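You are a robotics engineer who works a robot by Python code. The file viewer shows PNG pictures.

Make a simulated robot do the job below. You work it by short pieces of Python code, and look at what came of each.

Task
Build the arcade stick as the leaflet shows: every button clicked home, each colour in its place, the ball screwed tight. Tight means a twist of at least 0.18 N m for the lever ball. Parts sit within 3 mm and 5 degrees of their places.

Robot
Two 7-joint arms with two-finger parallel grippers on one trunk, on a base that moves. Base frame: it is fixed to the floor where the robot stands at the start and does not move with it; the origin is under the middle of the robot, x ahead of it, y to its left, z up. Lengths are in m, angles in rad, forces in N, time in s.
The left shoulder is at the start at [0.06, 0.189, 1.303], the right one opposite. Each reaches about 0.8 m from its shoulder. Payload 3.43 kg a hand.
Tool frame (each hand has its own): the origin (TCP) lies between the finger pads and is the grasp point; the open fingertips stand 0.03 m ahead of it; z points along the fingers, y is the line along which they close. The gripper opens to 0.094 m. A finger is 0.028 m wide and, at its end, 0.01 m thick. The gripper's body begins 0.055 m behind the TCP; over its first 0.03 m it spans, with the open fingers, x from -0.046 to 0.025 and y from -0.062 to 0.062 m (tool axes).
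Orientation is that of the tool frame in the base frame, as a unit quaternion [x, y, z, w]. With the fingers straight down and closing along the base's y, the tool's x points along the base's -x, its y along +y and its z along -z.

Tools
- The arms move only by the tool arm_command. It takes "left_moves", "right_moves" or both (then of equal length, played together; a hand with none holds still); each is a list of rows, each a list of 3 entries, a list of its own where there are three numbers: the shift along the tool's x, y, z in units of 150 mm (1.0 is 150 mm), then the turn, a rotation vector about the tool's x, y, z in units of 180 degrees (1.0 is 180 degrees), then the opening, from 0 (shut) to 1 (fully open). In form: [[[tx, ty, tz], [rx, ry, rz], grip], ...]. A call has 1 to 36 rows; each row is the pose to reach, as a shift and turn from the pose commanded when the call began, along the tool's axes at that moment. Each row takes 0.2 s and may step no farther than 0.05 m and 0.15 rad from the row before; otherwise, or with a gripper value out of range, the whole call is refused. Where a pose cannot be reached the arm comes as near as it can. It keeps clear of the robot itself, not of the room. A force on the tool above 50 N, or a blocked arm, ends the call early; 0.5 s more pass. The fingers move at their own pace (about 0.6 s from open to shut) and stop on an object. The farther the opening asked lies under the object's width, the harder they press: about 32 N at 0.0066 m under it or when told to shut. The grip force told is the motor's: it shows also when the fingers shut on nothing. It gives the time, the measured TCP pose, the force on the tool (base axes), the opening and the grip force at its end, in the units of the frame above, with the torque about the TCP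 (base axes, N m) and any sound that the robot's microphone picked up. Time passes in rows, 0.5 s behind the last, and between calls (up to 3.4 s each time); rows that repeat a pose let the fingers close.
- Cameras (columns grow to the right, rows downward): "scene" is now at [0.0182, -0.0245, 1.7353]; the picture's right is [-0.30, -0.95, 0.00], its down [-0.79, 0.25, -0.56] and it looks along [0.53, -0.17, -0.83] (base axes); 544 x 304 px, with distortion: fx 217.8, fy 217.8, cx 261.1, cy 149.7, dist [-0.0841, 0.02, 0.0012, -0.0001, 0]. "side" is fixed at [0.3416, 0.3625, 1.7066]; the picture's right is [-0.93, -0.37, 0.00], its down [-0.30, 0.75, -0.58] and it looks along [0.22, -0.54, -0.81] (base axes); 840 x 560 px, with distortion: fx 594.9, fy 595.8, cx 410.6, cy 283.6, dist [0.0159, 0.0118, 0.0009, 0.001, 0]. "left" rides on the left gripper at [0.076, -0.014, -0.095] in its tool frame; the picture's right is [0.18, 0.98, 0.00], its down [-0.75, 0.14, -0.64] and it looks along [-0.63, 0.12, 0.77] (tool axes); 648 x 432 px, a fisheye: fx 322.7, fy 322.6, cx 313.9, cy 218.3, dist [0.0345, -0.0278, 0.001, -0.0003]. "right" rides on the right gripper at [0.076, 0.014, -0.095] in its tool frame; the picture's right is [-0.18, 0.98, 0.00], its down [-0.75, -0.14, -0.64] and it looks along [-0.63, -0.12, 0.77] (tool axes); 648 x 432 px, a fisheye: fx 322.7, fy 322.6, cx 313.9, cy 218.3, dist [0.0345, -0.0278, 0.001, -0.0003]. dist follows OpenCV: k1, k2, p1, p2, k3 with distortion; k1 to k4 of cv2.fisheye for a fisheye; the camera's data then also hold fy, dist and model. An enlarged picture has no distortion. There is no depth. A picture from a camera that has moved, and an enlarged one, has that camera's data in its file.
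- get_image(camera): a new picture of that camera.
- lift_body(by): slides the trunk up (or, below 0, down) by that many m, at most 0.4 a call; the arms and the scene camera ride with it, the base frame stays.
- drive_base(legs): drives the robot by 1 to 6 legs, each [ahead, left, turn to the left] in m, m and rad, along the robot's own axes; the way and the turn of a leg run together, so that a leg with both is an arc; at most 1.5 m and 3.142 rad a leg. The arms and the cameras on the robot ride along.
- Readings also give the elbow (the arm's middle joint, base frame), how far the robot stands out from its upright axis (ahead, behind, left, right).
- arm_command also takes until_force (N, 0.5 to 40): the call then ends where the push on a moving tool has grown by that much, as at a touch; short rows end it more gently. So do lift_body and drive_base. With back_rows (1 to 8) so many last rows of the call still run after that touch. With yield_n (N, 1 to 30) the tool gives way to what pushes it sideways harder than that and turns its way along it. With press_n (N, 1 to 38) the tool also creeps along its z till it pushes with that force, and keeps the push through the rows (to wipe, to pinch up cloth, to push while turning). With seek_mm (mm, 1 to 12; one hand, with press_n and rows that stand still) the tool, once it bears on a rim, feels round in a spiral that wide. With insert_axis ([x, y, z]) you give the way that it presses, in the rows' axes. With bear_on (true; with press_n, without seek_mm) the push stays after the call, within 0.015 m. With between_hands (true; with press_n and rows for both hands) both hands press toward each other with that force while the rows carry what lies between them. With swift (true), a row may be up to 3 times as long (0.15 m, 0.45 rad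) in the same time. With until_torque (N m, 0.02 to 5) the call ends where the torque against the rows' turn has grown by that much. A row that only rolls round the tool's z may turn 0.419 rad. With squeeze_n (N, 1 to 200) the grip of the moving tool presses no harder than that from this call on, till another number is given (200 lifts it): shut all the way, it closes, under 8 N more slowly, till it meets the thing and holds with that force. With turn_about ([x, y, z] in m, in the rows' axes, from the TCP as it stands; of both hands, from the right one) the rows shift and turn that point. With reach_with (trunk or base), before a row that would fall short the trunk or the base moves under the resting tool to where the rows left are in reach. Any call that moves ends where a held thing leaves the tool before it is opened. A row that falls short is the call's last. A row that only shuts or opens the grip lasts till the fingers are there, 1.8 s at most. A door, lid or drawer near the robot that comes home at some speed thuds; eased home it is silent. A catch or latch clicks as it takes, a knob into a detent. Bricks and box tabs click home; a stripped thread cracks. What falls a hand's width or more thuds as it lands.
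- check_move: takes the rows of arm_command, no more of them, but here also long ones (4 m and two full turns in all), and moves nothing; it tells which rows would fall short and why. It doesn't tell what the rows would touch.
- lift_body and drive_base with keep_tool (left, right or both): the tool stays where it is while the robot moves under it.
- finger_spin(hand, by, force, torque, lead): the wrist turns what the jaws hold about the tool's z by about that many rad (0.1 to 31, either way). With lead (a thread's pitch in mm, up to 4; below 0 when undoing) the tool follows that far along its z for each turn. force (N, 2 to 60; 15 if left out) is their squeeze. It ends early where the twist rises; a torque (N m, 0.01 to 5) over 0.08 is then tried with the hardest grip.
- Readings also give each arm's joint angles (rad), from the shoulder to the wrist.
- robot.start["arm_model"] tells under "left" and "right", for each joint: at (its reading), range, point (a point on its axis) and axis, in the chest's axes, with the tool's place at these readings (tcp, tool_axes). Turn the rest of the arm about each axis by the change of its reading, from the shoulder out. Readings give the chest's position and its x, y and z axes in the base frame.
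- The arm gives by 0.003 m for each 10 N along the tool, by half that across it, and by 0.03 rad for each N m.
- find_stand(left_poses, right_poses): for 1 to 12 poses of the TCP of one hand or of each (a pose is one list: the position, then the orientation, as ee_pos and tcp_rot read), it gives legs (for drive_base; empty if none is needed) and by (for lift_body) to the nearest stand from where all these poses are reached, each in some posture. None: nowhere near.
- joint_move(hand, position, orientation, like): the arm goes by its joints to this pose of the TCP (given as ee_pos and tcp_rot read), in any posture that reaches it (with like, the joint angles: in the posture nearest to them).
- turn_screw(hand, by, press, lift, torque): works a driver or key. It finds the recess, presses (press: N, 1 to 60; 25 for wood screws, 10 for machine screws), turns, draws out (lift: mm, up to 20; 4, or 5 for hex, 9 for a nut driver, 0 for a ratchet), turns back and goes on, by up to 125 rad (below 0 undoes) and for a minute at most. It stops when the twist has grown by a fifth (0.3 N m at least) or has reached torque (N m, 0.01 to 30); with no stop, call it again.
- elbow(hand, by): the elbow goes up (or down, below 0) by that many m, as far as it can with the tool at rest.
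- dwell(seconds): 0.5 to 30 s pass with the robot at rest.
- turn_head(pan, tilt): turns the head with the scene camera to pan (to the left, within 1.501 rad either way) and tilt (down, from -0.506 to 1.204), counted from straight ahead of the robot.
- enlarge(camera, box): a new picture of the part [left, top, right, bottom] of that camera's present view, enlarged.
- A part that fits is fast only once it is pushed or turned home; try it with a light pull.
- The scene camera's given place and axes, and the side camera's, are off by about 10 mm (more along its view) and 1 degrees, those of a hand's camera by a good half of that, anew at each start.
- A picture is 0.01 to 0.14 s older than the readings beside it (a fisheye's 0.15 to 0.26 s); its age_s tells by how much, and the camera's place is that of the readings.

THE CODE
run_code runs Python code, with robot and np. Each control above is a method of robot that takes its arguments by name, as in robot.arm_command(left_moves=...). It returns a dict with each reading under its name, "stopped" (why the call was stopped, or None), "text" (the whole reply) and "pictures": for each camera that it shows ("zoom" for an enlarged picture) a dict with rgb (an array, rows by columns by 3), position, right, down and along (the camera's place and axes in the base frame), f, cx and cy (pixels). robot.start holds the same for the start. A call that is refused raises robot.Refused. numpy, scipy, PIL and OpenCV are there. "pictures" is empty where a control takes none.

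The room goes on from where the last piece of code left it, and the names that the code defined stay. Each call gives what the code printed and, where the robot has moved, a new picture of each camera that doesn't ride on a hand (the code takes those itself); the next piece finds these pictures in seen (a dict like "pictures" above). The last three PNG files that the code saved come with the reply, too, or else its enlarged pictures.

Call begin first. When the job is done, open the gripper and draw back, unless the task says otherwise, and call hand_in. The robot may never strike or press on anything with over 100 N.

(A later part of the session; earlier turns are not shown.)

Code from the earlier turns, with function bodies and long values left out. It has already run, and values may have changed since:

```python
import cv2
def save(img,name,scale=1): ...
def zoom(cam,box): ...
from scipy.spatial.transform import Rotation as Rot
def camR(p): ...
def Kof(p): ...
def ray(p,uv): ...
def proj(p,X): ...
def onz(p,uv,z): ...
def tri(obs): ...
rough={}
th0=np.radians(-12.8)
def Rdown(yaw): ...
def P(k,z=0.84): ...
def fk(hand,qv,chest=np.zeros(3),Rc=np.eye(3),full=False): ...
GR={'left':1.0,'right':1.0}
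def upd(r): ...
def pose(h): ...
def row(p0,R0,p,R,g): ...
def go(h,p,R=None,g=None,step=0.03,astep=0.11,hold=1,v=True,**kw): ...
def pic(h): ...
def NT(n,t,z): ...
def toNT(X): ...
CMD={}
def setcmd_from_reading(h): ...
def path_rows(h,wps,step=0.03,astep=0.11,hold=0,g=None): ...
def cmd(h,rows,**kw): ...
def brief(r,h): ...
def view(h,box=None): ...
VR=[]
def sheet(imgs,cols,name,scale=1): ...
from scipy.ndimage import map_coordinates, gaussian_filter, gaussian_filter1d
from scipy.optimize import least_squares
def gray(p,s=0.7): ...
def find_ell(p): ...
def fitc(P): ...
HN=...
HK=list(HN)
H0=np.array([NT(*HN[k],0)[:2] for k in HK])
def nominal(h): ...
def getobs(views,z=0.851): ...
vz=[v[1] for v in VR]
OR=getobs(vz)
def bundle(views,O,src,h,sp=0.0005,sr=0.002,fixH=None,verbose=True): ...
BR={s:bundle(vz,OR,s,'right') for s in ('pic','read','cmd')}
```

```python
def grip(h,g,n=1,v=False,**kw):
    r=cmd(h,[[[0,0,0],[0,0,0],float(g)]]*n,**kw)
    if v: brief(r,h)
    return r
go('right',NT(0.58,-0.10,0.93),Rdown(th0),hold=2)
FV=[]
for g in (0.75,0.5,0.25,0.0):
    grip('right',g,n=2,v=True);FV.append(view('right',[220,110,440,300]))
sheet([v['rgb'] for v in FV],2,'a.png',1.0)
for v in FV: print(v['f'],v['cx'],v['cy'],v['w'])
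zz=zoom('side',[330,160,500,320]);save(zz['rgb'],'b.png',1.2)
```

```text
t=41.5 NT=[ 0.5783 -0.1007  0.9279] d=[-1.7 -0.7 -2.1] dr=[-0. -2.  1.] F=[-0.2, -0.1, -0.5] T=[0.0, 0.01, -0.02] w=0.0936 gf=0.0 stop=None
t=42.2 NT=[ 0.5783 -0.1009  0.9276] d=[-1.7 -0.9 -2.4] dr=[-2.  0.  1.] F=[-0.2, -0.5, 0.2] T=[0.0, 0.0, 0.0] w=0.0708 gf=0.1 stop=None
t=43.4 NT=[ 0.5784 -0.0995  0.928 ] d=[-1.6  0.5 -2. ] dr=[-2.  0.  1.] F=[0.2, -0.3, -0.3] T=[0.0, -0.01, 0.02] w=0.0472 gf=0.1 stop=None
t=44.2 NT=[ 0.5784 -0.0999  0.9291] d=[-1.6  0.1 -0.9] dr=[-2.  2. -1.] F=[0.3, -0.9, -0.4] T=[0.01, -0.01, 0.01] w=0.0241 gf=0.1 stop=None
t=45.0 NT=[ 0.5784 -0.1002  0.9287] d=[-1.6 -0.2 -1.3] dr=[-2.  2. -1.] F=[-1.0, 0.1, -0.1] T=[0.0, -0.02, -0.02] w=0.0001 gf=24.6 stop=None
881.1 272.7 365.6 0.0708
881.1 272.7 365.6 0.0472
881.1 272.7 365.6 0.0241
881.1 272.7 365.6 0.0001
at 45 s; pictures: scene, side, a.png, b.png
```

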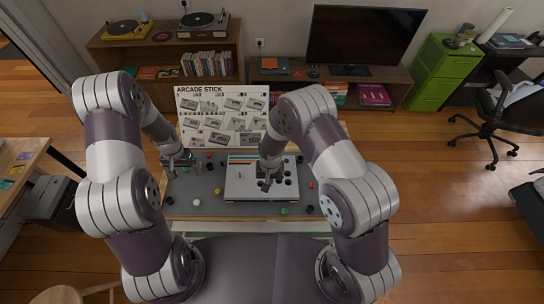

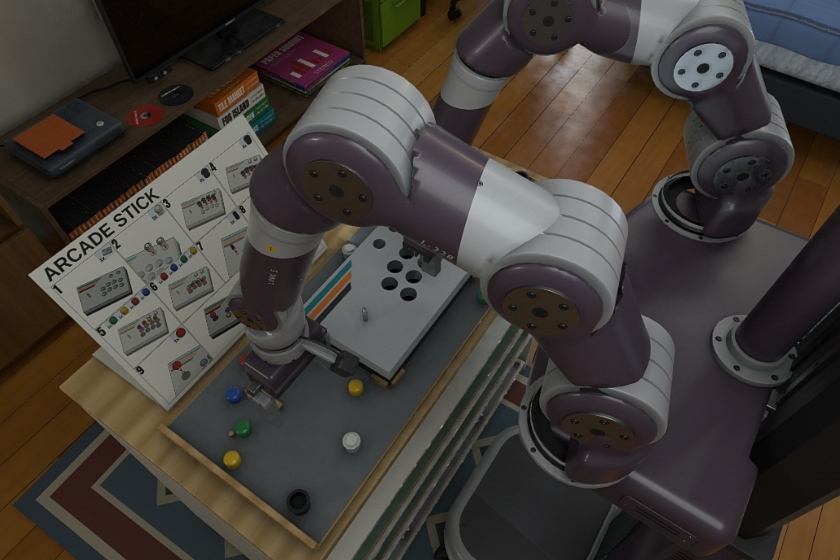

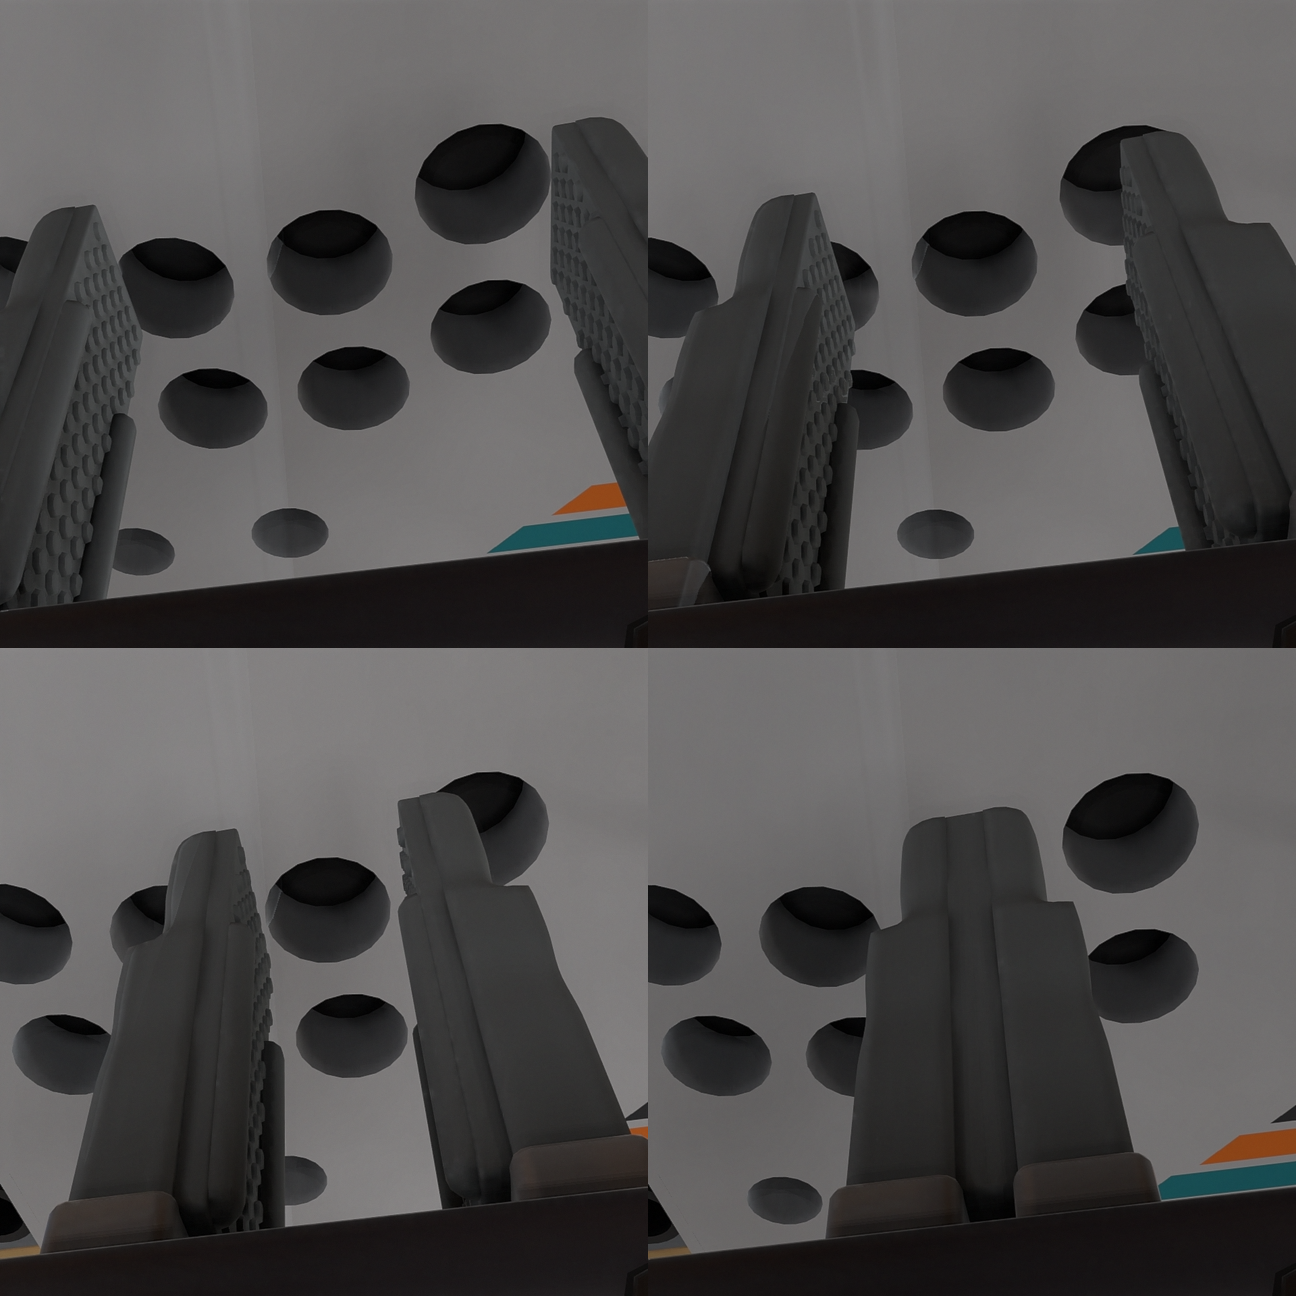

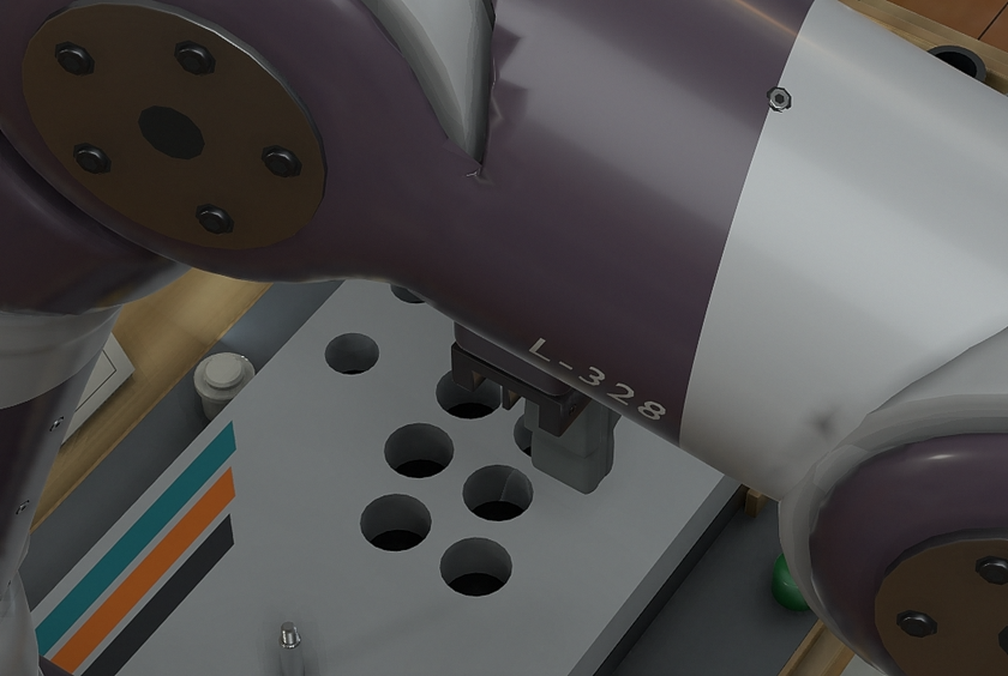

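```python
MT={'right':BR['cmd']}
def intool(p,M=None):
    M=MT[p['h']] if M is None else M
    q=dict(p);Rm=M['mR'].as_matrix();q['position']=M['mp'].copy();q['right'],q['down'],q['along']=Rm[:,0],Rm[:,1],Rm[:,2];return q
def inbase(p,src='cmd'):
    M=MT[p['h']];P0,R0=(p['cp'],p['cR']) if src=='cmd' else (p['tp'],p['tR'])
    q=dict(p);Rm=(R0*M['mR']).as_matrix();q['position']=P0+R0.apply(M['mp']);q['right'],q['down'],q['along']=Rm[:,0],Rm[:,1],Rm[:,2];return q
for v,(l,r_) in zip(FV,[((95,205),(553,127)),((165,193),(473,140)),((236,181),(399,152))]):
    print(v['w'],onz(intool(v),l,0.03),onz(intool(v),r_,0.03))
print(onz(intool(FV[0]),(141,335),0.03),onz(intool(FV[0]),(552,277),0.03))
grip('right',1.0)
go('right',NT(0.60,-0.33,0.97),Rdown(th0))
CMD['left']=pose('left')
go('left',NT(0.60,0.1,0.98),Rdown(th0))
VL=[]
for (n,t,zz,yaw) in [(0.63,-0.10,0.97,0),(0.62,-0.12,0.93,0),(0.64,-0.12,0.91,0),(0.66,-0.12,0.92,0),(0.64,-0.13,0.93,0.6),(0.63,-0.11,0.94,1.2),(0.63,-0.10,0.93,1.57),(0.64,-0.12,0.93,0.8),(0.64,-0.12,0.93,-0.6),(0.64,-0.14,0.94,-1.2),(0.62,-0.15,0.92,-1.57),(0.63,-0.13,0.93,-0.8),(0.63,-0.11,0.96,0)]:
    go('left',NT(n,t,zz),Rdown(th0+yaw),hold=4)
    VL.append(view('left',[200,10,450,260]))
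sheet([v['rgb'] for v in VL],5,'a.png',0.45)
```

```text
0.0708 [ 0.014  -0.0361  0.03  ] [0.0144 0.0359 0.03  ]
0.0472 [ 0.0141 -0.0244  0.03  ] [0.0145 0.024  0.03  ]
0.0241 [ 0.0141 -0.0129  0.03  ] [0.0145 0.0128 0.03  ]
[-0.0129 -0.0362  0.03  ] [-0.0132  0.0362  0.03  ]
t=48.3 NT=[ 0.5995 -0.3293  0.9707] d=[-0.5  0.7  0.7] dr=[-0. -2.  1.] F=[0.6, 0.8, 1.0] T=[0.03, 0.01, 0.01] w=0.0938 gf=0.0 stop=None
t=49.6 NT=[0.5993 0.0991 0.9795] d=[-0.7 -0.9 -0.5] dr=[-2. -4. -3.] F=[0.6, 0.1, -0.3] T=[-0.02, -0.03, 0.03] w=0.0944 gf=0.0 stop=None
t=52.5 NT=[ 0.6284 -0.0998  0.9689] d=[-1.6  0.2 -1.1] dr=[-0. -4. -3.] F=[0.6, -0.7, 0.2] T=[0.0, -0.01, -0.01] w=0.0944 gf=0.1 stop=None
t=53.8 NT=[ 0.6183 -0.1206  0.9299] d=[-1.7 -0.6 -0.1] dr=[-0. -2. -3.] F=[0.2, 0.0, 0.0] T=[0.0, -0.01, 0.01] w=0.0944 gf=0.1 stop=None
t=55.0 NT=[ 0.6397 -0.1204  0.9103] d=[-0.3 -0.4  0.3] dr=[-0. -2. -3.] F=[-0.4, -0.4, -0.3] T=[-0.01, -0.01, -0.01] w=0.0944 gf=0.0 stop=None
t=56.0 NT=[ 0.6581 -0.1215  0.9203] d=[-1.9 -1.5  0.3] dr=[-0. -2. -3.] F=[-0.6, 0.2, -0.6] T=[-0.01, 0.06, -0.04] w=0.0944 gf=0.1 stop=None
t=58.1 NT=[ 0.6382 -0.1311  0.931 ] d=[-1.8 -1.1  1. ] dr=[-2. -0. -5.] F=[-0.5, 0.3, 0.0] T=[-0.01, -0.04, -0.05] w=0.0944 gf=0.1 stop=None
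t=60.2 NT=[ 0.6301 -0.1099  0.9396] d=[ 0.1  0.1 -0.4] dr=[ 1.  3. -3.] F=[0.7, 0.1, 0.0] T=[-0.02, -0.01, 0.02] w=0.0944 gf=0.0 stop=None
t=61.9 NT=[ 0.6292 -0.1001  0.9307] d=[-0.8 -0.1  0.7] dr=[-4.  2. -1.] F=[0.6, 0.1, -0.5] T=[0.02, -0.02, 0.01] w=0.0944 gf=0.1 stop=None
t=64.4 NT=[ 0.6379 -0.1218  0.9306] d=[-2.1 -1.8  0.6] dr=[-2.  1.  1.] F=[0.1, -0.4, 0.9] T=[0.02, 0.01, 0.0] w=0.0944 gf=0.0 stop=None
t=67.9 NT=[ 0.6378 -0.1215  0.9308] d=[-2.2 -1.5  0.8] dr=[-3. -1. -0.] F=[-0.6, 0.2, 0.0] T=[0.01, -0.03, -0.03] w=0.0944 gf=0.0 stop=None
t=70.0 NT=[ 0.6383 -0.1412  0.9395] d=[-1.7 -1.2 -0.5] dr=[-6. -0. -4.] F=[-0.6, -1.1, -0.3] T=[0.01, 0.02, -0.02] w=0.0944 gf=0.1 stop=None
t=71.7 NT=[ 0.6199 -0.1505  0.9204] d=[-0.1 -0.5  0.4] dr=[ 2. -6. -3.] F=[-0.4, 0.5, -0.3] T=[-0.01, -0.01, -0.03] w=0.0944 gf=0.1 stop=None
t=74.2 NT=[ 0.6295 -0.1324  0.9305] d=[-0.5 -2.4  0.5] dr=[ 2. -1. -1.] F=[0.3, -0.2, 0.4] T=[0.01, -0.04, 0.0] w=0.0944 gf=0.1 stop=None
t=76.7 NT=[ 0.6285 -0.1106  0.9613] d=[-1.5 -0.6  1.3] dr=[-2.  2. -3.] F=[0.2, 0.8, -0.1] T=[-0.02, 0.01, 0.01] w=0.0944 gf=0.0 stop=None
at 77 s; pictures: scene, side, a.png
```

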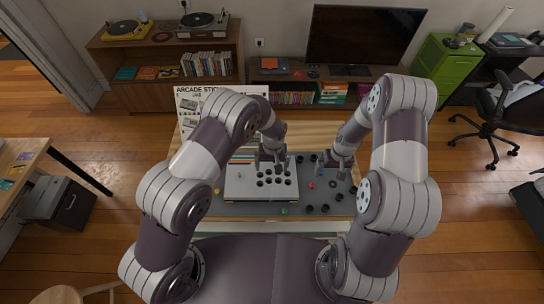

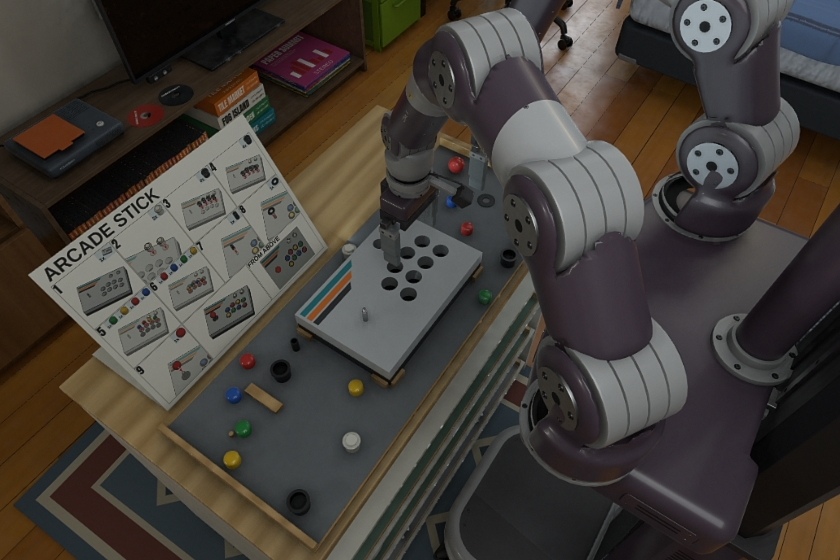

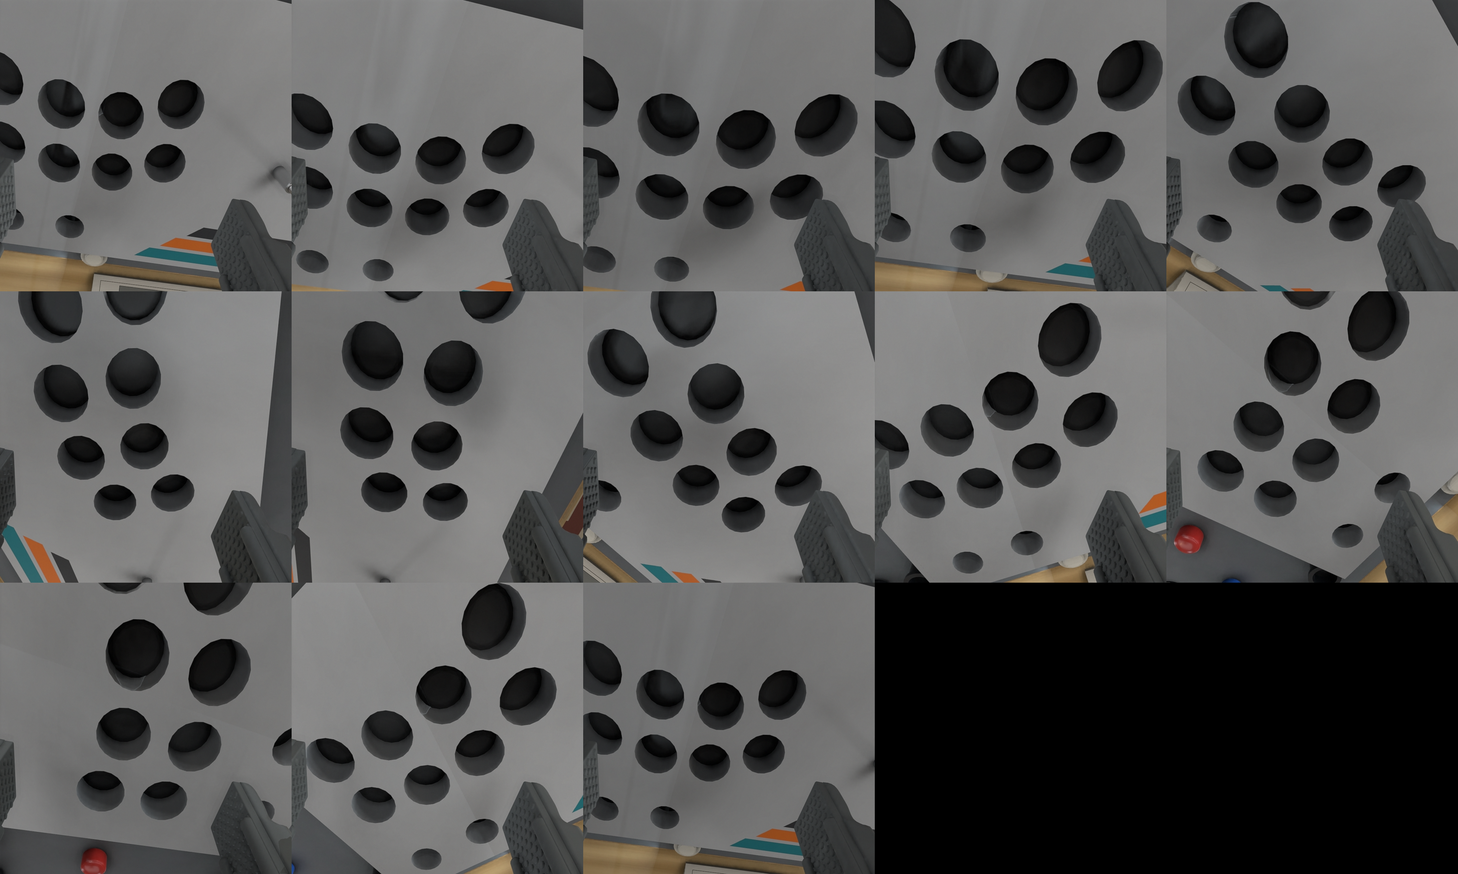

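```python
H0=BR['cmd']['H'].copy()
OL=getobs(VL,0.846);print(len(OL))
BL={s:bundle(VL,OL,s,'left',sr=0.003) for s in ('pic','cmd')}
print(np.round(BL['cmd']['D']*1000,2))
print(np.round((BL['cmd']['H']-BR['cmd']['H'])*1000,2))
MT['left']=BL['cmd']
go('left',NT(0.58,-0.10,0.93),Rdown(th0),hold=2)
FL=[]
for g in (0.75,0.5,0.25,0.0):
    grip('left',g,n=2);FL.append(view('left',[190,110,410,300]))
sheet([v['rgb'] for v in FL],2,'a.png',1.0)
```

```text
91
pic cost 169.8 dp [0.1667 2.5045 0.3031] +- [0.4808 0.4973 4.9815] dr [ -5.8195   3.2805 -10.6995] z 0.84717 +- 5.11 r [12.3027 15.3655]
  D rms [0.6215 0.5099 0.386  0.8986 0.8335 0.8221] edge rms 0.31737499832939275
cmd cost 173.7 dp [-1.0667  2.4277  0.1122] +- [0.4808 0.4937 4.9864] dr [-6.322   3.165  -9.8705] z 0.85037 +- 5.13 r [12.0729 15.0864]
  D rms [0.3843 0.5486 0.5799 1.5197 1.5972 1.4408] edge rms 0.3181451183247013
[[-0.    0.66 -1.57  0.91 -1.04  1.  ]
 [-0.39  1.35 -0.56 -0.16 -1.55  0.95]
 [-0.38  0.09  0.05 -0.78 -1.77  0.47]
 [-0.11 -0.08 -0.25 -0.24 -1.2   0.41]
 [ 0.4  -0.46  0.47 -0.41 -0.59 -0.55]
 [ 0.6   0.46  0.27  2.26  0.05 -0.18]
 [ 0.52 -0.1   0.1  -1.93 -0.9   2.03]
 [-0.66 -0.37  0.82 -1.91  0.86  0.71]
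 [ 0.13 -0.02  0.19 -1.42  0.49 -0.81]
 [-0.25 -0.19  0.08 -2.21  0.53 -2.65]
 [ 0.09 -0.17  0.28  1.83 -4.02 -2.8 ]
 [ 0.43 -0.99 -0.4   2.36  0.73  2.06]
 [-0.36 -0.16  0.52 -0.16  2.45  0.18]]
[[-0.24 -0.01]
 [ 0.03  0.01]
 [-0.1   0.27]
 [-0.31  0.28]
 [ 0.11  0.32]
 [ 0.29  0.45]
 [-0.15  0.47]
 [-0.35  0.47]
 [ 0.06  0.52]
 [ 0.23  0.65]]
t=77.8 NT=[ 0.5785 -0.1011  0.9302] d=[-1.5 -1.1  0.2] dr=[ 0.  0. -3.] F=[1.0, 0.3, 0.4] T=[0.02, -0.03, 0.05] w=0.0944 gf=0.1 stop=None
at 81 s; pictures: scene, side, a.png
```

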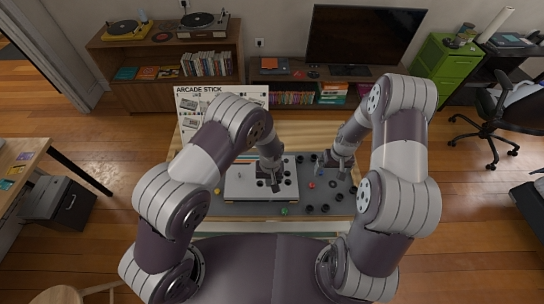

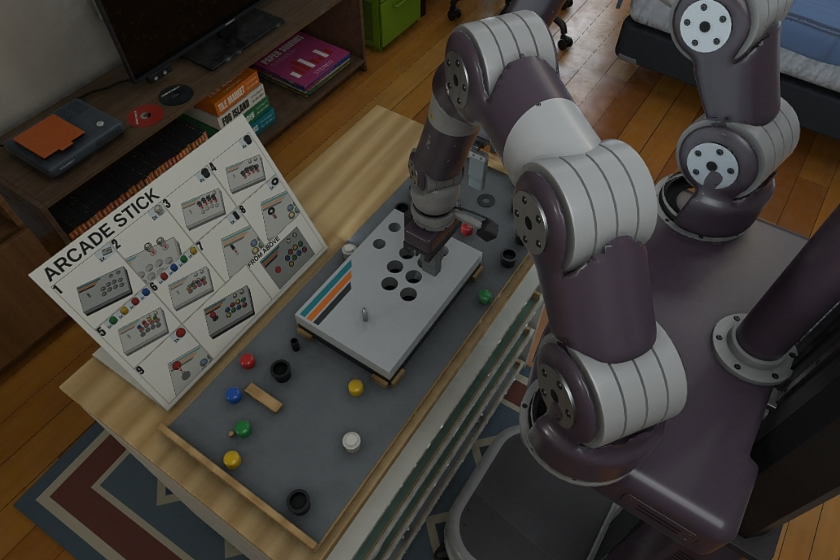

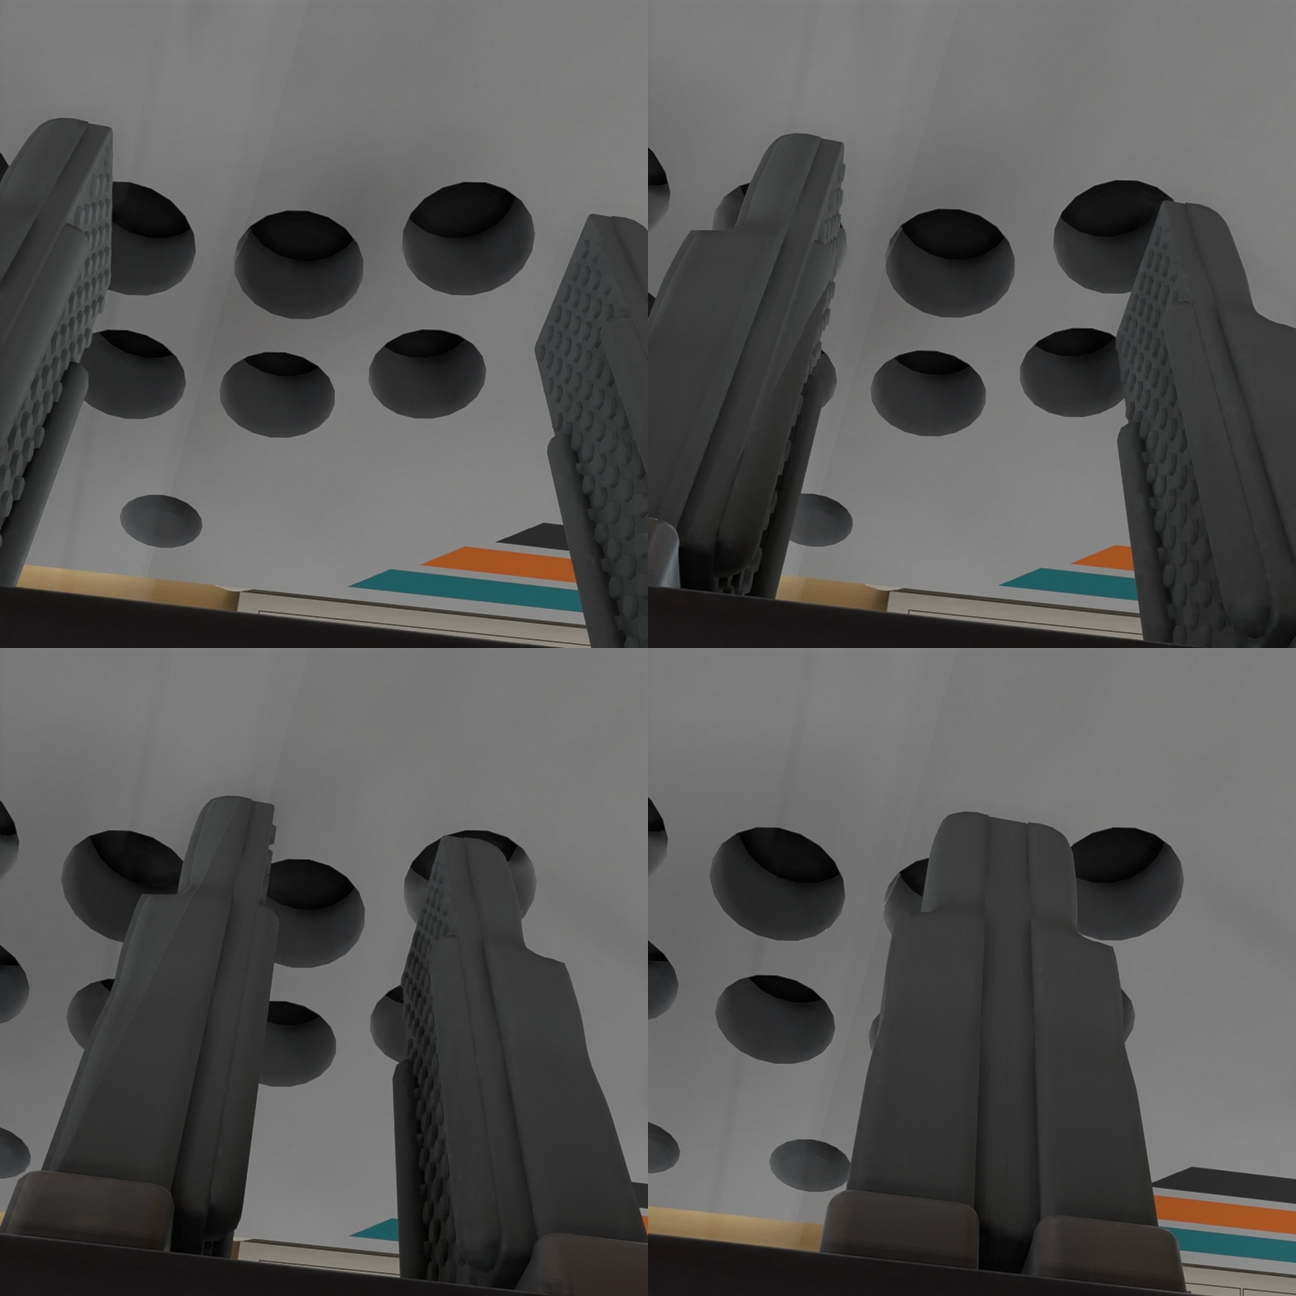

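```python
for v,(l,r_) in zip(FL,[((111,127),(590,214)),((844-648,141),(1164-648,201)),((274,804-648),(443,835-648))]):
    print(v['w'],onz(intool(v),l,0.03),onz(intool(v),r_,0.03))
print(onz(intool(FL[0]),(111,283),0.03),onz(intool(FL[0]),(535,349),0.03))
go('left',NT(0.57,-0.10,0.893),Rdown(th0),hold=2)
def down(h,d,step=0.001,force=3,v=True,**kw):
    n=int(np.ceil(d/step));rows=[[[0,0,float(min(d,(i+1)*step)/0.15)],[0,0,0],GR[h]] for i in range(min(n,36))]
    r=cmd(h,rows,until_force=force,**kw)
    if v: brief(r,h)
    return r
r=down('left',0.03,0.001,3)
print(r['text'])
for i in range(2): brief(upd(robot.dwell(seconds=0.5)),'left')
vv=view('left',[190,10,440,260]);save(vv['rgb'],'a.png')
```

```text
0.0709 [ 0.0117 -0.0376  0.03  ] [0.0113 0.0383 0.03  ]
0.047 [ 0.0119 -0.025   0.03  ] [0.0113 0.0259 0.03  ]
0.024 [ 0.0117 -0.013   0.03  ] [0.0115 0.0138 0.03  ]
[-0.017  -0.0373  0.03  ] [-0.0172  0.0383  0.03  ]
t=81.9 NT=[ 0.5687 -0.1014  0.8921] d=[-1.3 -1.4 -0.9] dr=[-2. -2. -3.] F=[0.6, -0.1, 0.4] T=[0.01, 0.01, 0.01] w=0.0001 gf=24.7 stop=None
t=86.2 NT=[ 0.5684 -0.1003  0.877 ] d=[0. 0. 0.] dr=[0. 0. 0.] F=[1.2, -0.8, 2.0] T=[-0.01, -0.02, 0.02] w=0.0001 gf=24.7 stop=stopped in row 19 (left hand): the force on the tool changed by as much as was asked; the commanded pose now lies on the row's line, as far along as the tool got stopped in row 19 (left hand): the force on the tool changed by as much as was asked; the commanded pose now lies on the row's line, as far along as the tool got
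time: 86.2
left_ee_pos: [0.5321, -0.2237, 0.877]
left_tcp_rot: [0.113, 0.994, -0.001, 0.001]
left_ft_force: [1.2, -0.8, 2.0]
left_wrist_torque: [-0.01, -0.02, 0.02]
left_width: 0.0001
left_grip_force: 24.7
left_joint angles: [-0.602, 0.824, 0.532, 1.51, 0.003, 0.269, 0.593]
left_elbow: [0.4583, -0.1458, 1.3294]
right_ee_pos: [0.5093, -0.4547, 0.9699]
right_tcp_rot: [0.111, 0.994, 0.001, 0.001]
right_ft_force: [0.5, 0.4, 0.4]
right_wrist_torque: [0.02, 0.02, 0.04]
right_width: 0.0938
right_grip_force: 0.1
right_joint angles: [0.202, 0.503, 0.518, 1.777, 0.007, 0.342, -0.206]
right_elbow: [0.3977, -0.4004, 1.4151]
left joints allow a turn about the tool's z of: [3.491, -2.269]
trunk travel left (down, up): [-0.795, 0.195]
robot x, y, heading: [0.1703, -0.1076, -0.222]
stands out: [0.456, 0.258, 0.279, 0.323]
chest position: [0.1701, -0.1125, 1.2257]
chest axes: [[0.976, -0.218, -0.0017], [0.218, 0.976, 0.001], [0.0015, -0.0013, 1.0]]
head pan, tilt: [0.002, 0.949]
stopped in row 19 (left hand): the force on the tool changed by as much as was asked; the commanded pose now lies on the row's line, as far along as the tool got
t=86.7 NT=[ 0.5684 -0.1003  0.877 ] d=[0. 0. 0.] dr=[0. 0. 0.] F=[0.5, -0.3, 1.0] T=[0.03, 0.03, 0.01] w=0.0001 gf=24.7 stop=None
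t=87.2 NT=[ 0.5684 -0.1003  0.877 ] d=[0. 0. 0.] dr=[0. 0. 0.] F=[1.9, -0.7, 0.7] T=[-0.01, -0.01, 0.02] w=0.0001 gf=25.0 stop=None
at 87 s; pictures: scene, side, a.png
```

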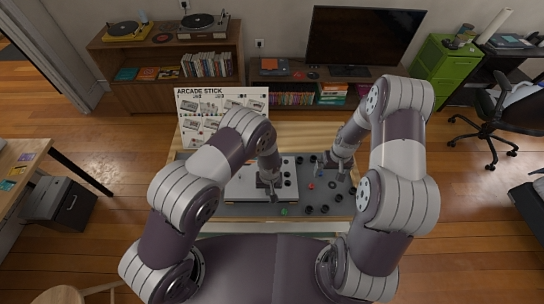

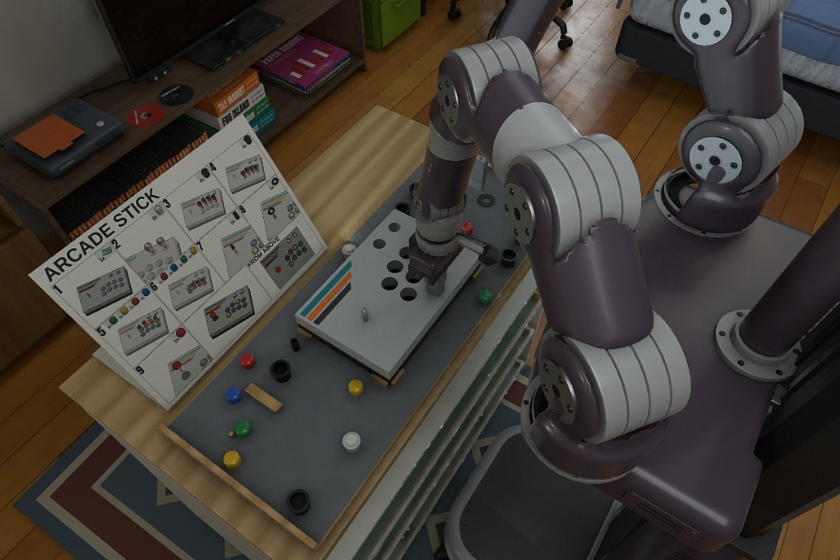

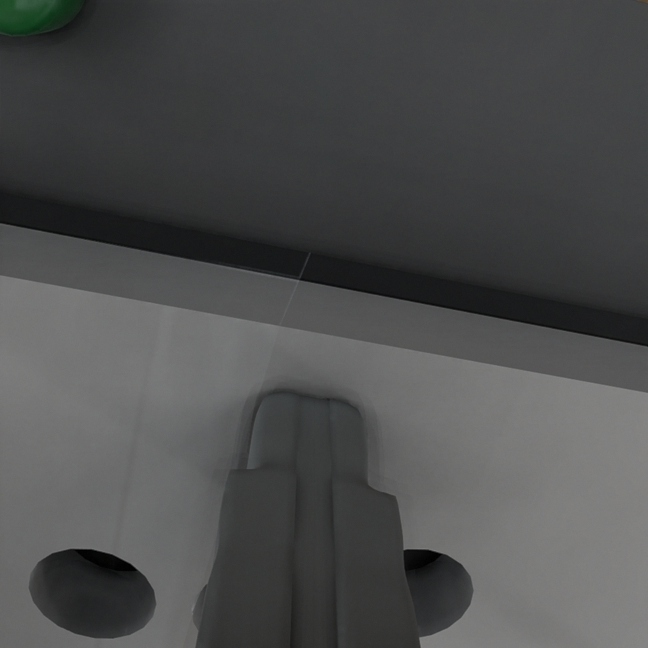

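```python
ZT=0.846
MT['left']=dict(BL['cmd']);MT['right']=dict(BR['cmd'])
MT['left']['mp']=BL['cmd']['mp']+np.array([0,0,BL['cmd']['z']-ZT]);MT['right']['mp']=BR['cmd']['mp']+np.array([0,0,BR['cmd']['z']-ZT])
print(MT['left']['mp'],MT['right']['mp'])
HOLE={k:np.r_[(BL['cmd']['H'][i]+BR['cmd']['H'][i])/2,ZT] for i,k in enumerate(HK)}
for k in HK: print(k,toNT(HOLE[k]))
import re
def cmd(h,rows,**kw):
    r=upd(robot.arm_command(**{h+'_moves':rows},**kw));GR[h]=rows[-1][2]
    p0,R0=CMD[h]
    def at(rw): return p0+R0.apply(np.array(rw[0])*0.15),R0*Rot.from_rotvec(np.array(rw[1])*np.pi)
    if 'press_n' in kw or 'yield_n' in kw or 'back_rows' in kw: CMD[h]=pose(h)
    elif r['stopped']:
        m=re.search(r'in row (\d+)',r['stopped'])
        if m and "row's line" in r['stopped']:
            i=int(m.group(1))-1;pb,Rb=at(rows[i]);pa,Ra=at(rows[i-1]) if i>0 else (p0,R0)
            d=pb-pa;pm=pose(h)[0]
            if np.linalg.norm(d)>1e-6 and (Ra.inv()*Rb).magnitude()<1e-4:
                d/=np.linalg.norm(d);CMD[h]=(pa+d*((pm-pa)@d),Rb)
            else: CMD[h]=pose(h)
        else: CMD[h]=pose(h)
    else: CMD[h]=at(rows[-1])
    return r
def brief(r,h):
    extra=[l for l in r['text'].split('\n') if l!=r['stopped'] and not any(l.startswith(s) for s in ('time','left_','right_','trunk travel','robot x','stands out','chest','head pan','left joints allow','right joints allow'))]
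    p,R=pose(h);pc,Rc=CMD[h];st=r['stopped']
    if st: st=st.replace("the force on the tool changed by as much as was asked; the commanded pose now lies on the row's line, as far along as the tool got","touch")
    print(f"t={r['time']} NT={toNT(p)} d={np.round((toNT(p)-toNT(pc))*1000,1)} dr={np.round(toNT((R*Rc.inv()).as_rotvec())*1000,0)} F={np.round(toNT(r[h+'_ft_force']),1)} T={np.round(toNT(r[h+'_wrist_torque']),2)} w={r[h+'_width']} gf={r[h+'_grip_force']}",st or '',*extra)
CMD['left']=(NT(0.57,-0.10,0.877),Rdown(th0))
go('left',NT(0.57,-0.10,0.95),Rdown(th0),g=0.7)
w=toNT(rough['whiteF']);print(w)
VW=[]
for (dn,dt,zz,yaw) in [(0.01,0,0.90,0),(0.0,0,0.885,-1.2),(0.0,0,0.885,1.0)]:
    if not VW: go('left',NT(w[0]+dn,w[1]+dt,0.95),Rdown(th0+yaw))
    go('left',NT(w[0]+dn,w[1]+dt,zz),Rdown(th0+yaw),hold=4)
    VW.append(view('left',[230,60,380,210]))
sheet([v['rgb'] for v in VW],3,'a.png',0.8)
```

```text
[ 0.0752 -0.0117 -0.0904] [ 0.0786  0.0062 -0.0959]
w2 [ 0.7168 -0.1812  0.846 ]
w1 [ 0.7162 -0.1311  0.846 ]
b3 [ 0.6602 -0.1427  0.846 ]
b4 [ 0.6526 -0.1819  0.846 ]
b2 [ 0.6598 -0.1036  0.846 ]
b1 [ 0.6453 -0.0666  0.846 ]
f3 [ 0.619  -0.1431  0.846 ]
f4 [ 0.6114 -0.1824  0.846 ]
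f2 [ 0.6186 -0.104   0.846 ]
f1 [ 0.6042 -0.067   0.846 ]
t=88.3 NT=[ 0.5678 -0.0995  0.9486] d=[-2.2  0.5 -1.4] dr=[-2. -2. -1.] F=[ 0.3  0.2 -0.3] T=[-0.04 -0.02  0.01] w=0.0661 gf=0.0 
[0.5175 0.2037 0.842 ]
t=91.1 NT=[0.527  0.2041 0.9496] d=[-0.6  0.4 -0.4] dr=[-4. -0. -3.] F=[-0.3 -0.4 -0.1] T=[-0.01  0.01 -0.02] w=0.0661 gf=0.1 
t=93.0 NT=[0.5269 0.2057 0.8988] d=[-0.6  2.  -1.2] dr=[-2. -2. -1.] F=[-0.2  0.3  0.3] T=[ 0.02 -0.03  0.01] w=0.0661 gf=0.2 
t=96.1 NT=[0.5169 0.2014 0.8844] d=[-0.6 -2.3 -0.6] dr=[ 4.  3. -3.] F=[ 0.4 -0.   0. ] T=[-0.03  0.    0.02] w=0.0661 gf=0.0 
t=101.0 NT=[0.5165 0.2008 0.8844] d=[-1.  -2.9 -0.6] dr=[ 1.  6. -3.] F=[-0.3 -0.3  0.3] T=[-0.01  0.01  0.03] w=0.0661 gf=0.1
at 101 s; pictures: scene, side, a.png
```

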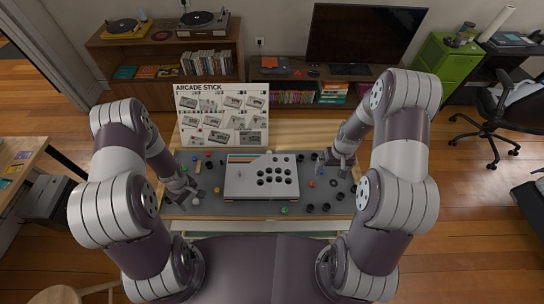

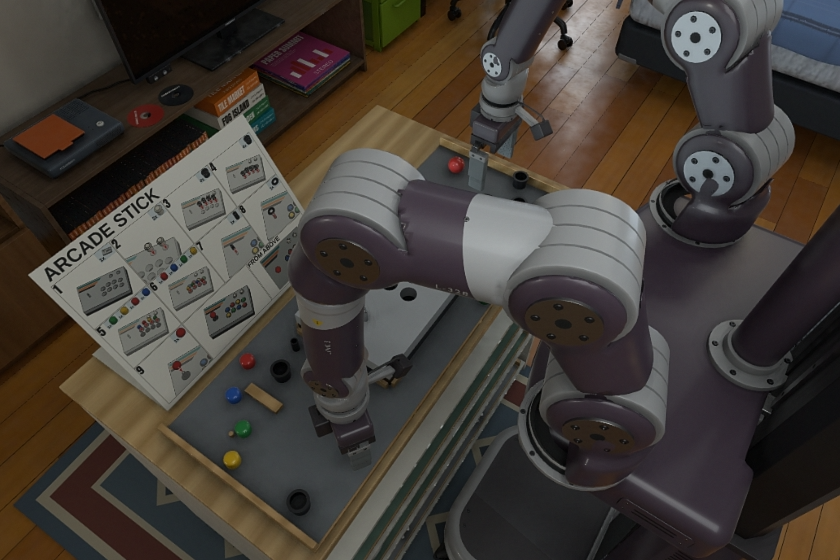

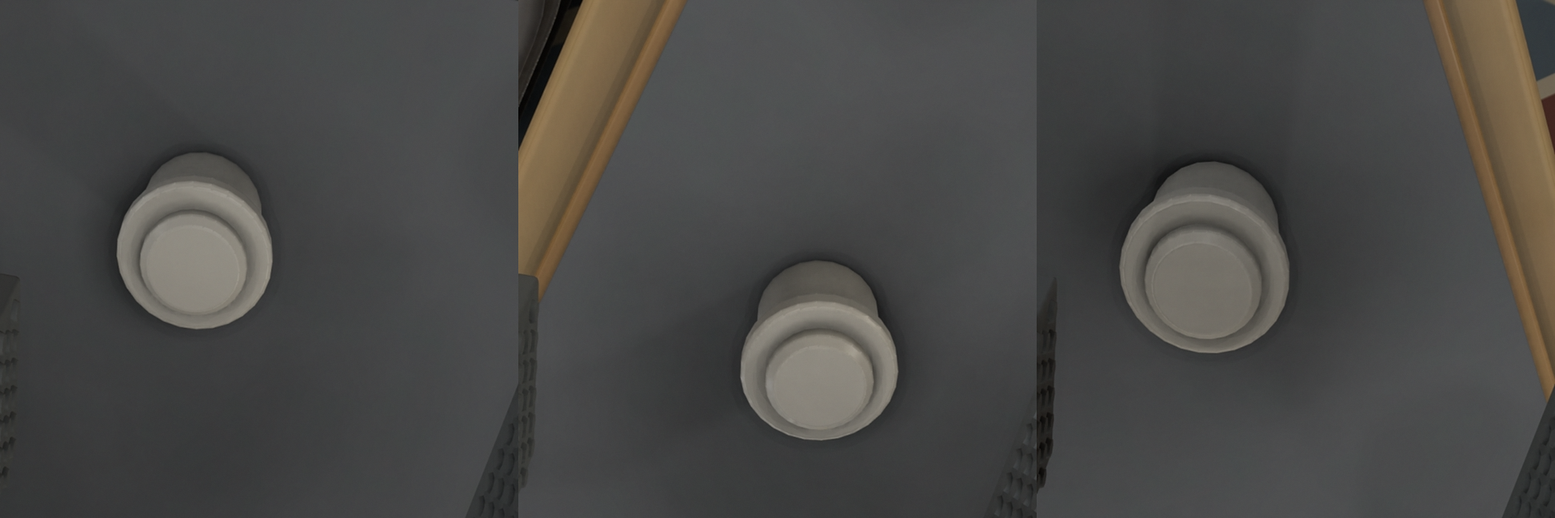

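```python
def circ_pts(p,c,r,arc,n=48):
    # arc: (a0,a1) degrees from the direction toward the camera
    v=p['position']-np.asarray(c);a=np.arctan2(v[1],v[0])
    arcs=arc if isinstance(arc[0],(tuple,list)) else [arc]
    ts=np.concatenate([a+np.radians(np.linspace(A[0],A[1],max(4,int(n*abs(A[1]-A[0])/360)))) for A in arcs])
    u=np.c_[np.cos(ts),np.sin(ts),np.zeros(len(ts))]
    return np.asarray(c)+r*u,u
def edges(p,c,r,arc,pol,win=8,n=72,g=None,thr=0.6):
    g=gray(p,1.0) if g is None else g
    X,u=circ_pts(p,c,r,arc,n);q=proj(p,X);tn=proj(p,X+1e-4*np.c_[-u[:,1],u[:,0],u[:,2]])-q
    nn=np.c_[tn[:,1],-tn[:,0]];nn/=np.linalg.norm(nn,axis=1,keepdims=True)
    out=proj(p,X+1e-4*u)-q;nn*=np.sign((nn*out).sum(1))[:,None]
    s=np.arange(-win-2,win+2.01,0.2);pts=[]
    for q0,n0 in zip(q,nn):
        if not(0<q0[0]<g.shape[1] and 0<q0[1]<g.shape[0]): continue
        tt=np.array([-n0[1],n0[0]])
        if g.ndim==2:
            v=np.mean([map_coordinates(g,[q0[1]+s*n0[1]+k*tt[1],q0[0]+s*n0[0]+k*tt[0]],order=1,mode='nearest') for k in (-2,0,2)],0)
        d=gaussian_filter1d(v,4,order=1)/0.2
        d=np.abs(d) if pol==0 else d*pol
        i=np.argmax(d[10:-10])+10
        if d[i]>thr and 10<i<len(s)-11: pts.append(q0+s[i]*n0)
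    return np.array(pts).reshape(-1,2)
def fit_circle(views,c,r,arc,pol,free='xy',wins=(12,6,4),gs=None,thr=0.6):
    c=np.array(c,float);gs=[gray(p,1.0) for p in views] if gs is None else gs
    for w in wins:
        E=[edges(p,c,r,arc,pol,w,g=g,thr=thr) for p,g in zip(views,gs)]
        def un(x):
            cc=c.copy();rr=r;i=0
            if 'xy' in free: cc[:2]=x[:2];i=2
            if 'z' in free: cc[2]=x[i];i+=1
            if 'r' in free: rr=x[i]
            return cc,rr
        x0=np.r_[c[:2] if 'xy' in free else [],[c[2]] if 'z' in free else [],[r] if 'r' in free else []]
        def res(x):
            cc,rr=un(x)
            return np.concatenate([(np.linalg.norm(np.atleast_2d(onz(p,e,cc[2]))[:,:2]-cc[:2],axis=1)-rr)/abs(p['position'][2]-cc[2])*0.15 for p,e in zip(views,E) if len(e)])*1000
        s=least_squares(res,x0,loss='cauchy',f_scale=0.15,x_scale=1e-3);c,r=un(s.x)
    f=s.fun
    return c,r,dict(n=len(f),inl=int((np.abs(f)<0.25).sum()),med=round(float(np.median(np.abs(f))),3),E=E)
def draw(p,circles,pts=None,gain=1.0,gamma=1.0):
    im=np.ascontiguousarray(np.clip(255*(p['rgb']/255.*gain)**gamma,0,255).astype(np.uint8))
    for cc in circles:
        c,r=cc[0],cc[1];col=cc[2] if len(cc)>2 else (0,255,0)
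        X,_=circ_pts(p,c,r,(0,360),60)
        for q in proj(p,X):
            if abs(q).max()<5000: cv2.circle(im,(int(q[0]*16),int(q[1]*16)),12,col,-1,cv2.LINE_AA,4)
    if pts is not None:
        for q in pts: cv2.circle(im,(int(q[0]*16),int(q[1]*16)),12,(255,0,0),-1,cv2.LINE_AA,4)
    return im
B_=[inbase(v) for v in VW]
X,e=tri([(B_[0],np.array((193,268))/0.8),(B_[1],np.array((820-518.4,386))/0.8),(B_[2],np.array((1202-1036.8,288))/0.8)]);print(toNT(X),e)
c1,r1,i1=fit_circle(B_,X-[0,0,0.005],0.0145,(90,270),-1,'xyzr',wins=(16,8,4));print('flange',toNT(c1),r1,i1['inl'],i1['n'],i1['med'])
c2,r2,i2=fit_circle(B_,[c1[0],c1[1],0.801],0.012,(-60,60),-1,'xyzr',wins=(25,8,4));print('bottom',toNT(c2),r2,i2['inl'],i2['n'],i2['med'])
c3,r3_,i3=fit_circle(B_,X,0.0095,(100,260),-1,'xyzr',wins=(8,4));print('cap',toNT(c3),r3_,i3['inl'],i3['n'],i3['med'])
sheet([draw(p,[(c1,r1),(c2,r2),(c3,r3_)],gain=1.5) for p in B_],3,'a.png',0.8)
```

```text
[0.5308 0.1931 0.8227] [np.float64(0.0022438412425657946), np.float64(0.0009509820449238244), np.float64(0.0015215286865756109)]
flange [0.5305 0.1944 0.8195] 0.013877548582573127 46 58 0.042
bottom [0.5312 0.1945 0.796 ] 0.011014753083191341 41 50 0.087
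cap [0.5305 0.1935 0.8254] 0.009243819544953208 56 71 0.032
at 101 s; pictures: a.png
```

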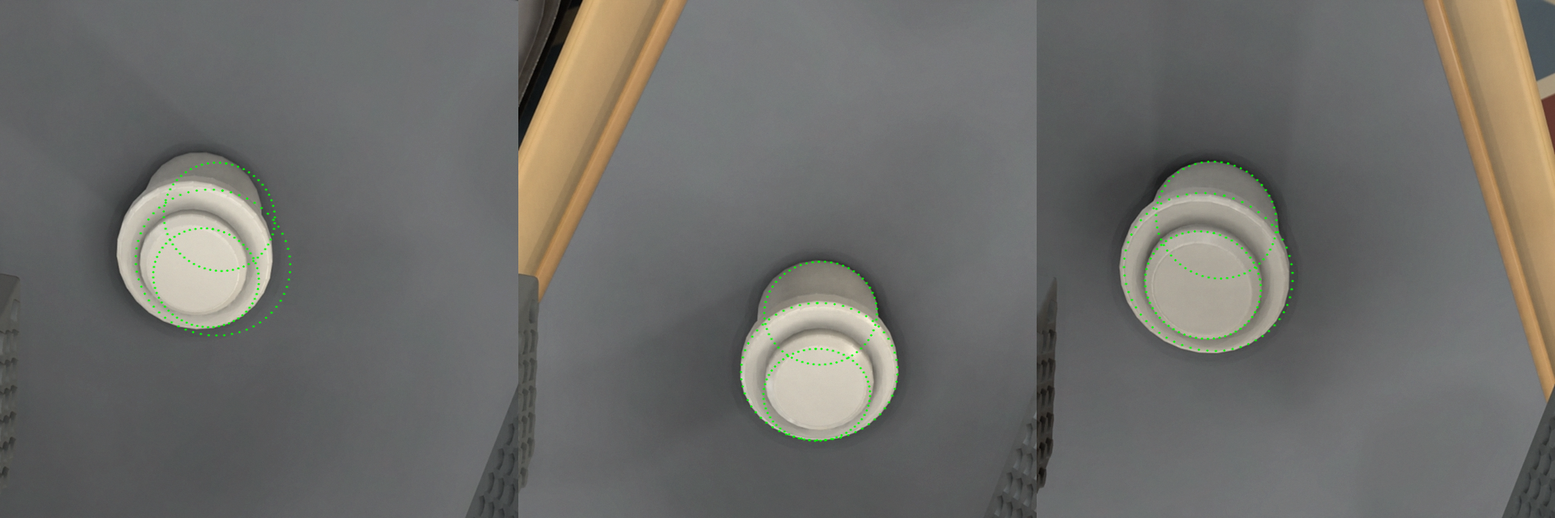

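```python
def toolpose(p):
    M=MT[p['h']];Rt=Rot.from_matrix(camR(p))*M['mR0'].inv();pt=p['position']-Rt.apply(M['mp0'])
    Rm=Rot.concatenate([Rt,p['tR']]).mean([0.7,0.3])
    return (pt+p['tp'])/2,Rm
def inbase(p,src='avg'):
    M=MT[p['h']];P0,R0=(p['cp'],p['cR']) if src=='cmd' else toolpose(p)
    q=dict(p);Rm=(R0*M['mR']).as_matrix();q['position']=P0+R0.apply(M['mp']);q['right'],q['down'],q['along']=Rm[:,0],Rm[:,1],Rm[:,2];q['P0'],q['R0']=P0,R0;return q
B_=[inbase(v) for v in VW]
for b in B_: print(toNT(b['P0']-b['cp'])*1000)
X,e=tri([(B_[0],np.array((193,268))/0.8),(B_[1],np.array((820-518.4,386))/0.8),(B_[2],np.array((1202-1036.8,288))/0.8)]);print(toNT(X),e)
for b in B_:
    c1,r1,i1=fit_circle([b],[X[0],X[1],0.8205],0.014,(90,270),-1,'xyr',wins=(16,8,4))
    c2,r2,i2=fit_circle([b],[c1[0],c1[1],0.797],0.0115,(-65,65),-1,'zr',wins=(16,8,4))
    c3,r3_,i3=fit_circle([b],[c1[0],c1[1],0.825],0.0095,(100,260),-1,'zr',wins=(8,4))
    print(toNT(c1),round(r1,5),i1['inl'],i1['n'],'bottom',c2[2],r2,'cap',c3[2],r3_)
zz=zoom('side',[325,225,375,270]);z2=zoom('side',[260,345,320,395]);z3=zoom('side',[345,295,385,335])
sheet([zz['rgb'][:,140:700],z2['rgb'][:,140:700],z3['rgb'][:,140:700]],3,'a.png',0.9)
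```

```text
[-1.0571  1.0439 -0.7927]
[-0.8472 -1.3014 -0.3232]
[-1.0373 -1.9339 -0.5744]
[0.5299 0.1924 0.8215] [np.float64(0.0007673369014483937), np.float64(0.00023400977044944456), np.float64(0.000555640617478958)]
[0.5279 0.1919 0.8205] 0.0137 36 36 bottom 0.7994039868847035 0.011435683185466687 cap 0.8231352126724406 0.009390348444466685
[0.529  0.1939 0.8205] 0.0138 36 36 bottom 0.7990145605607905 0.011522453948794264 cap 0.8238091192571486 0.009277989554169135
[0.5294 0.1919 0.8205] 0.01376 36 36 bottom 0.7989823703525654 0.011491178617020027 cap 0.8237528062413324 0.009296571993598395
at 101 s; pictures: a.png
```

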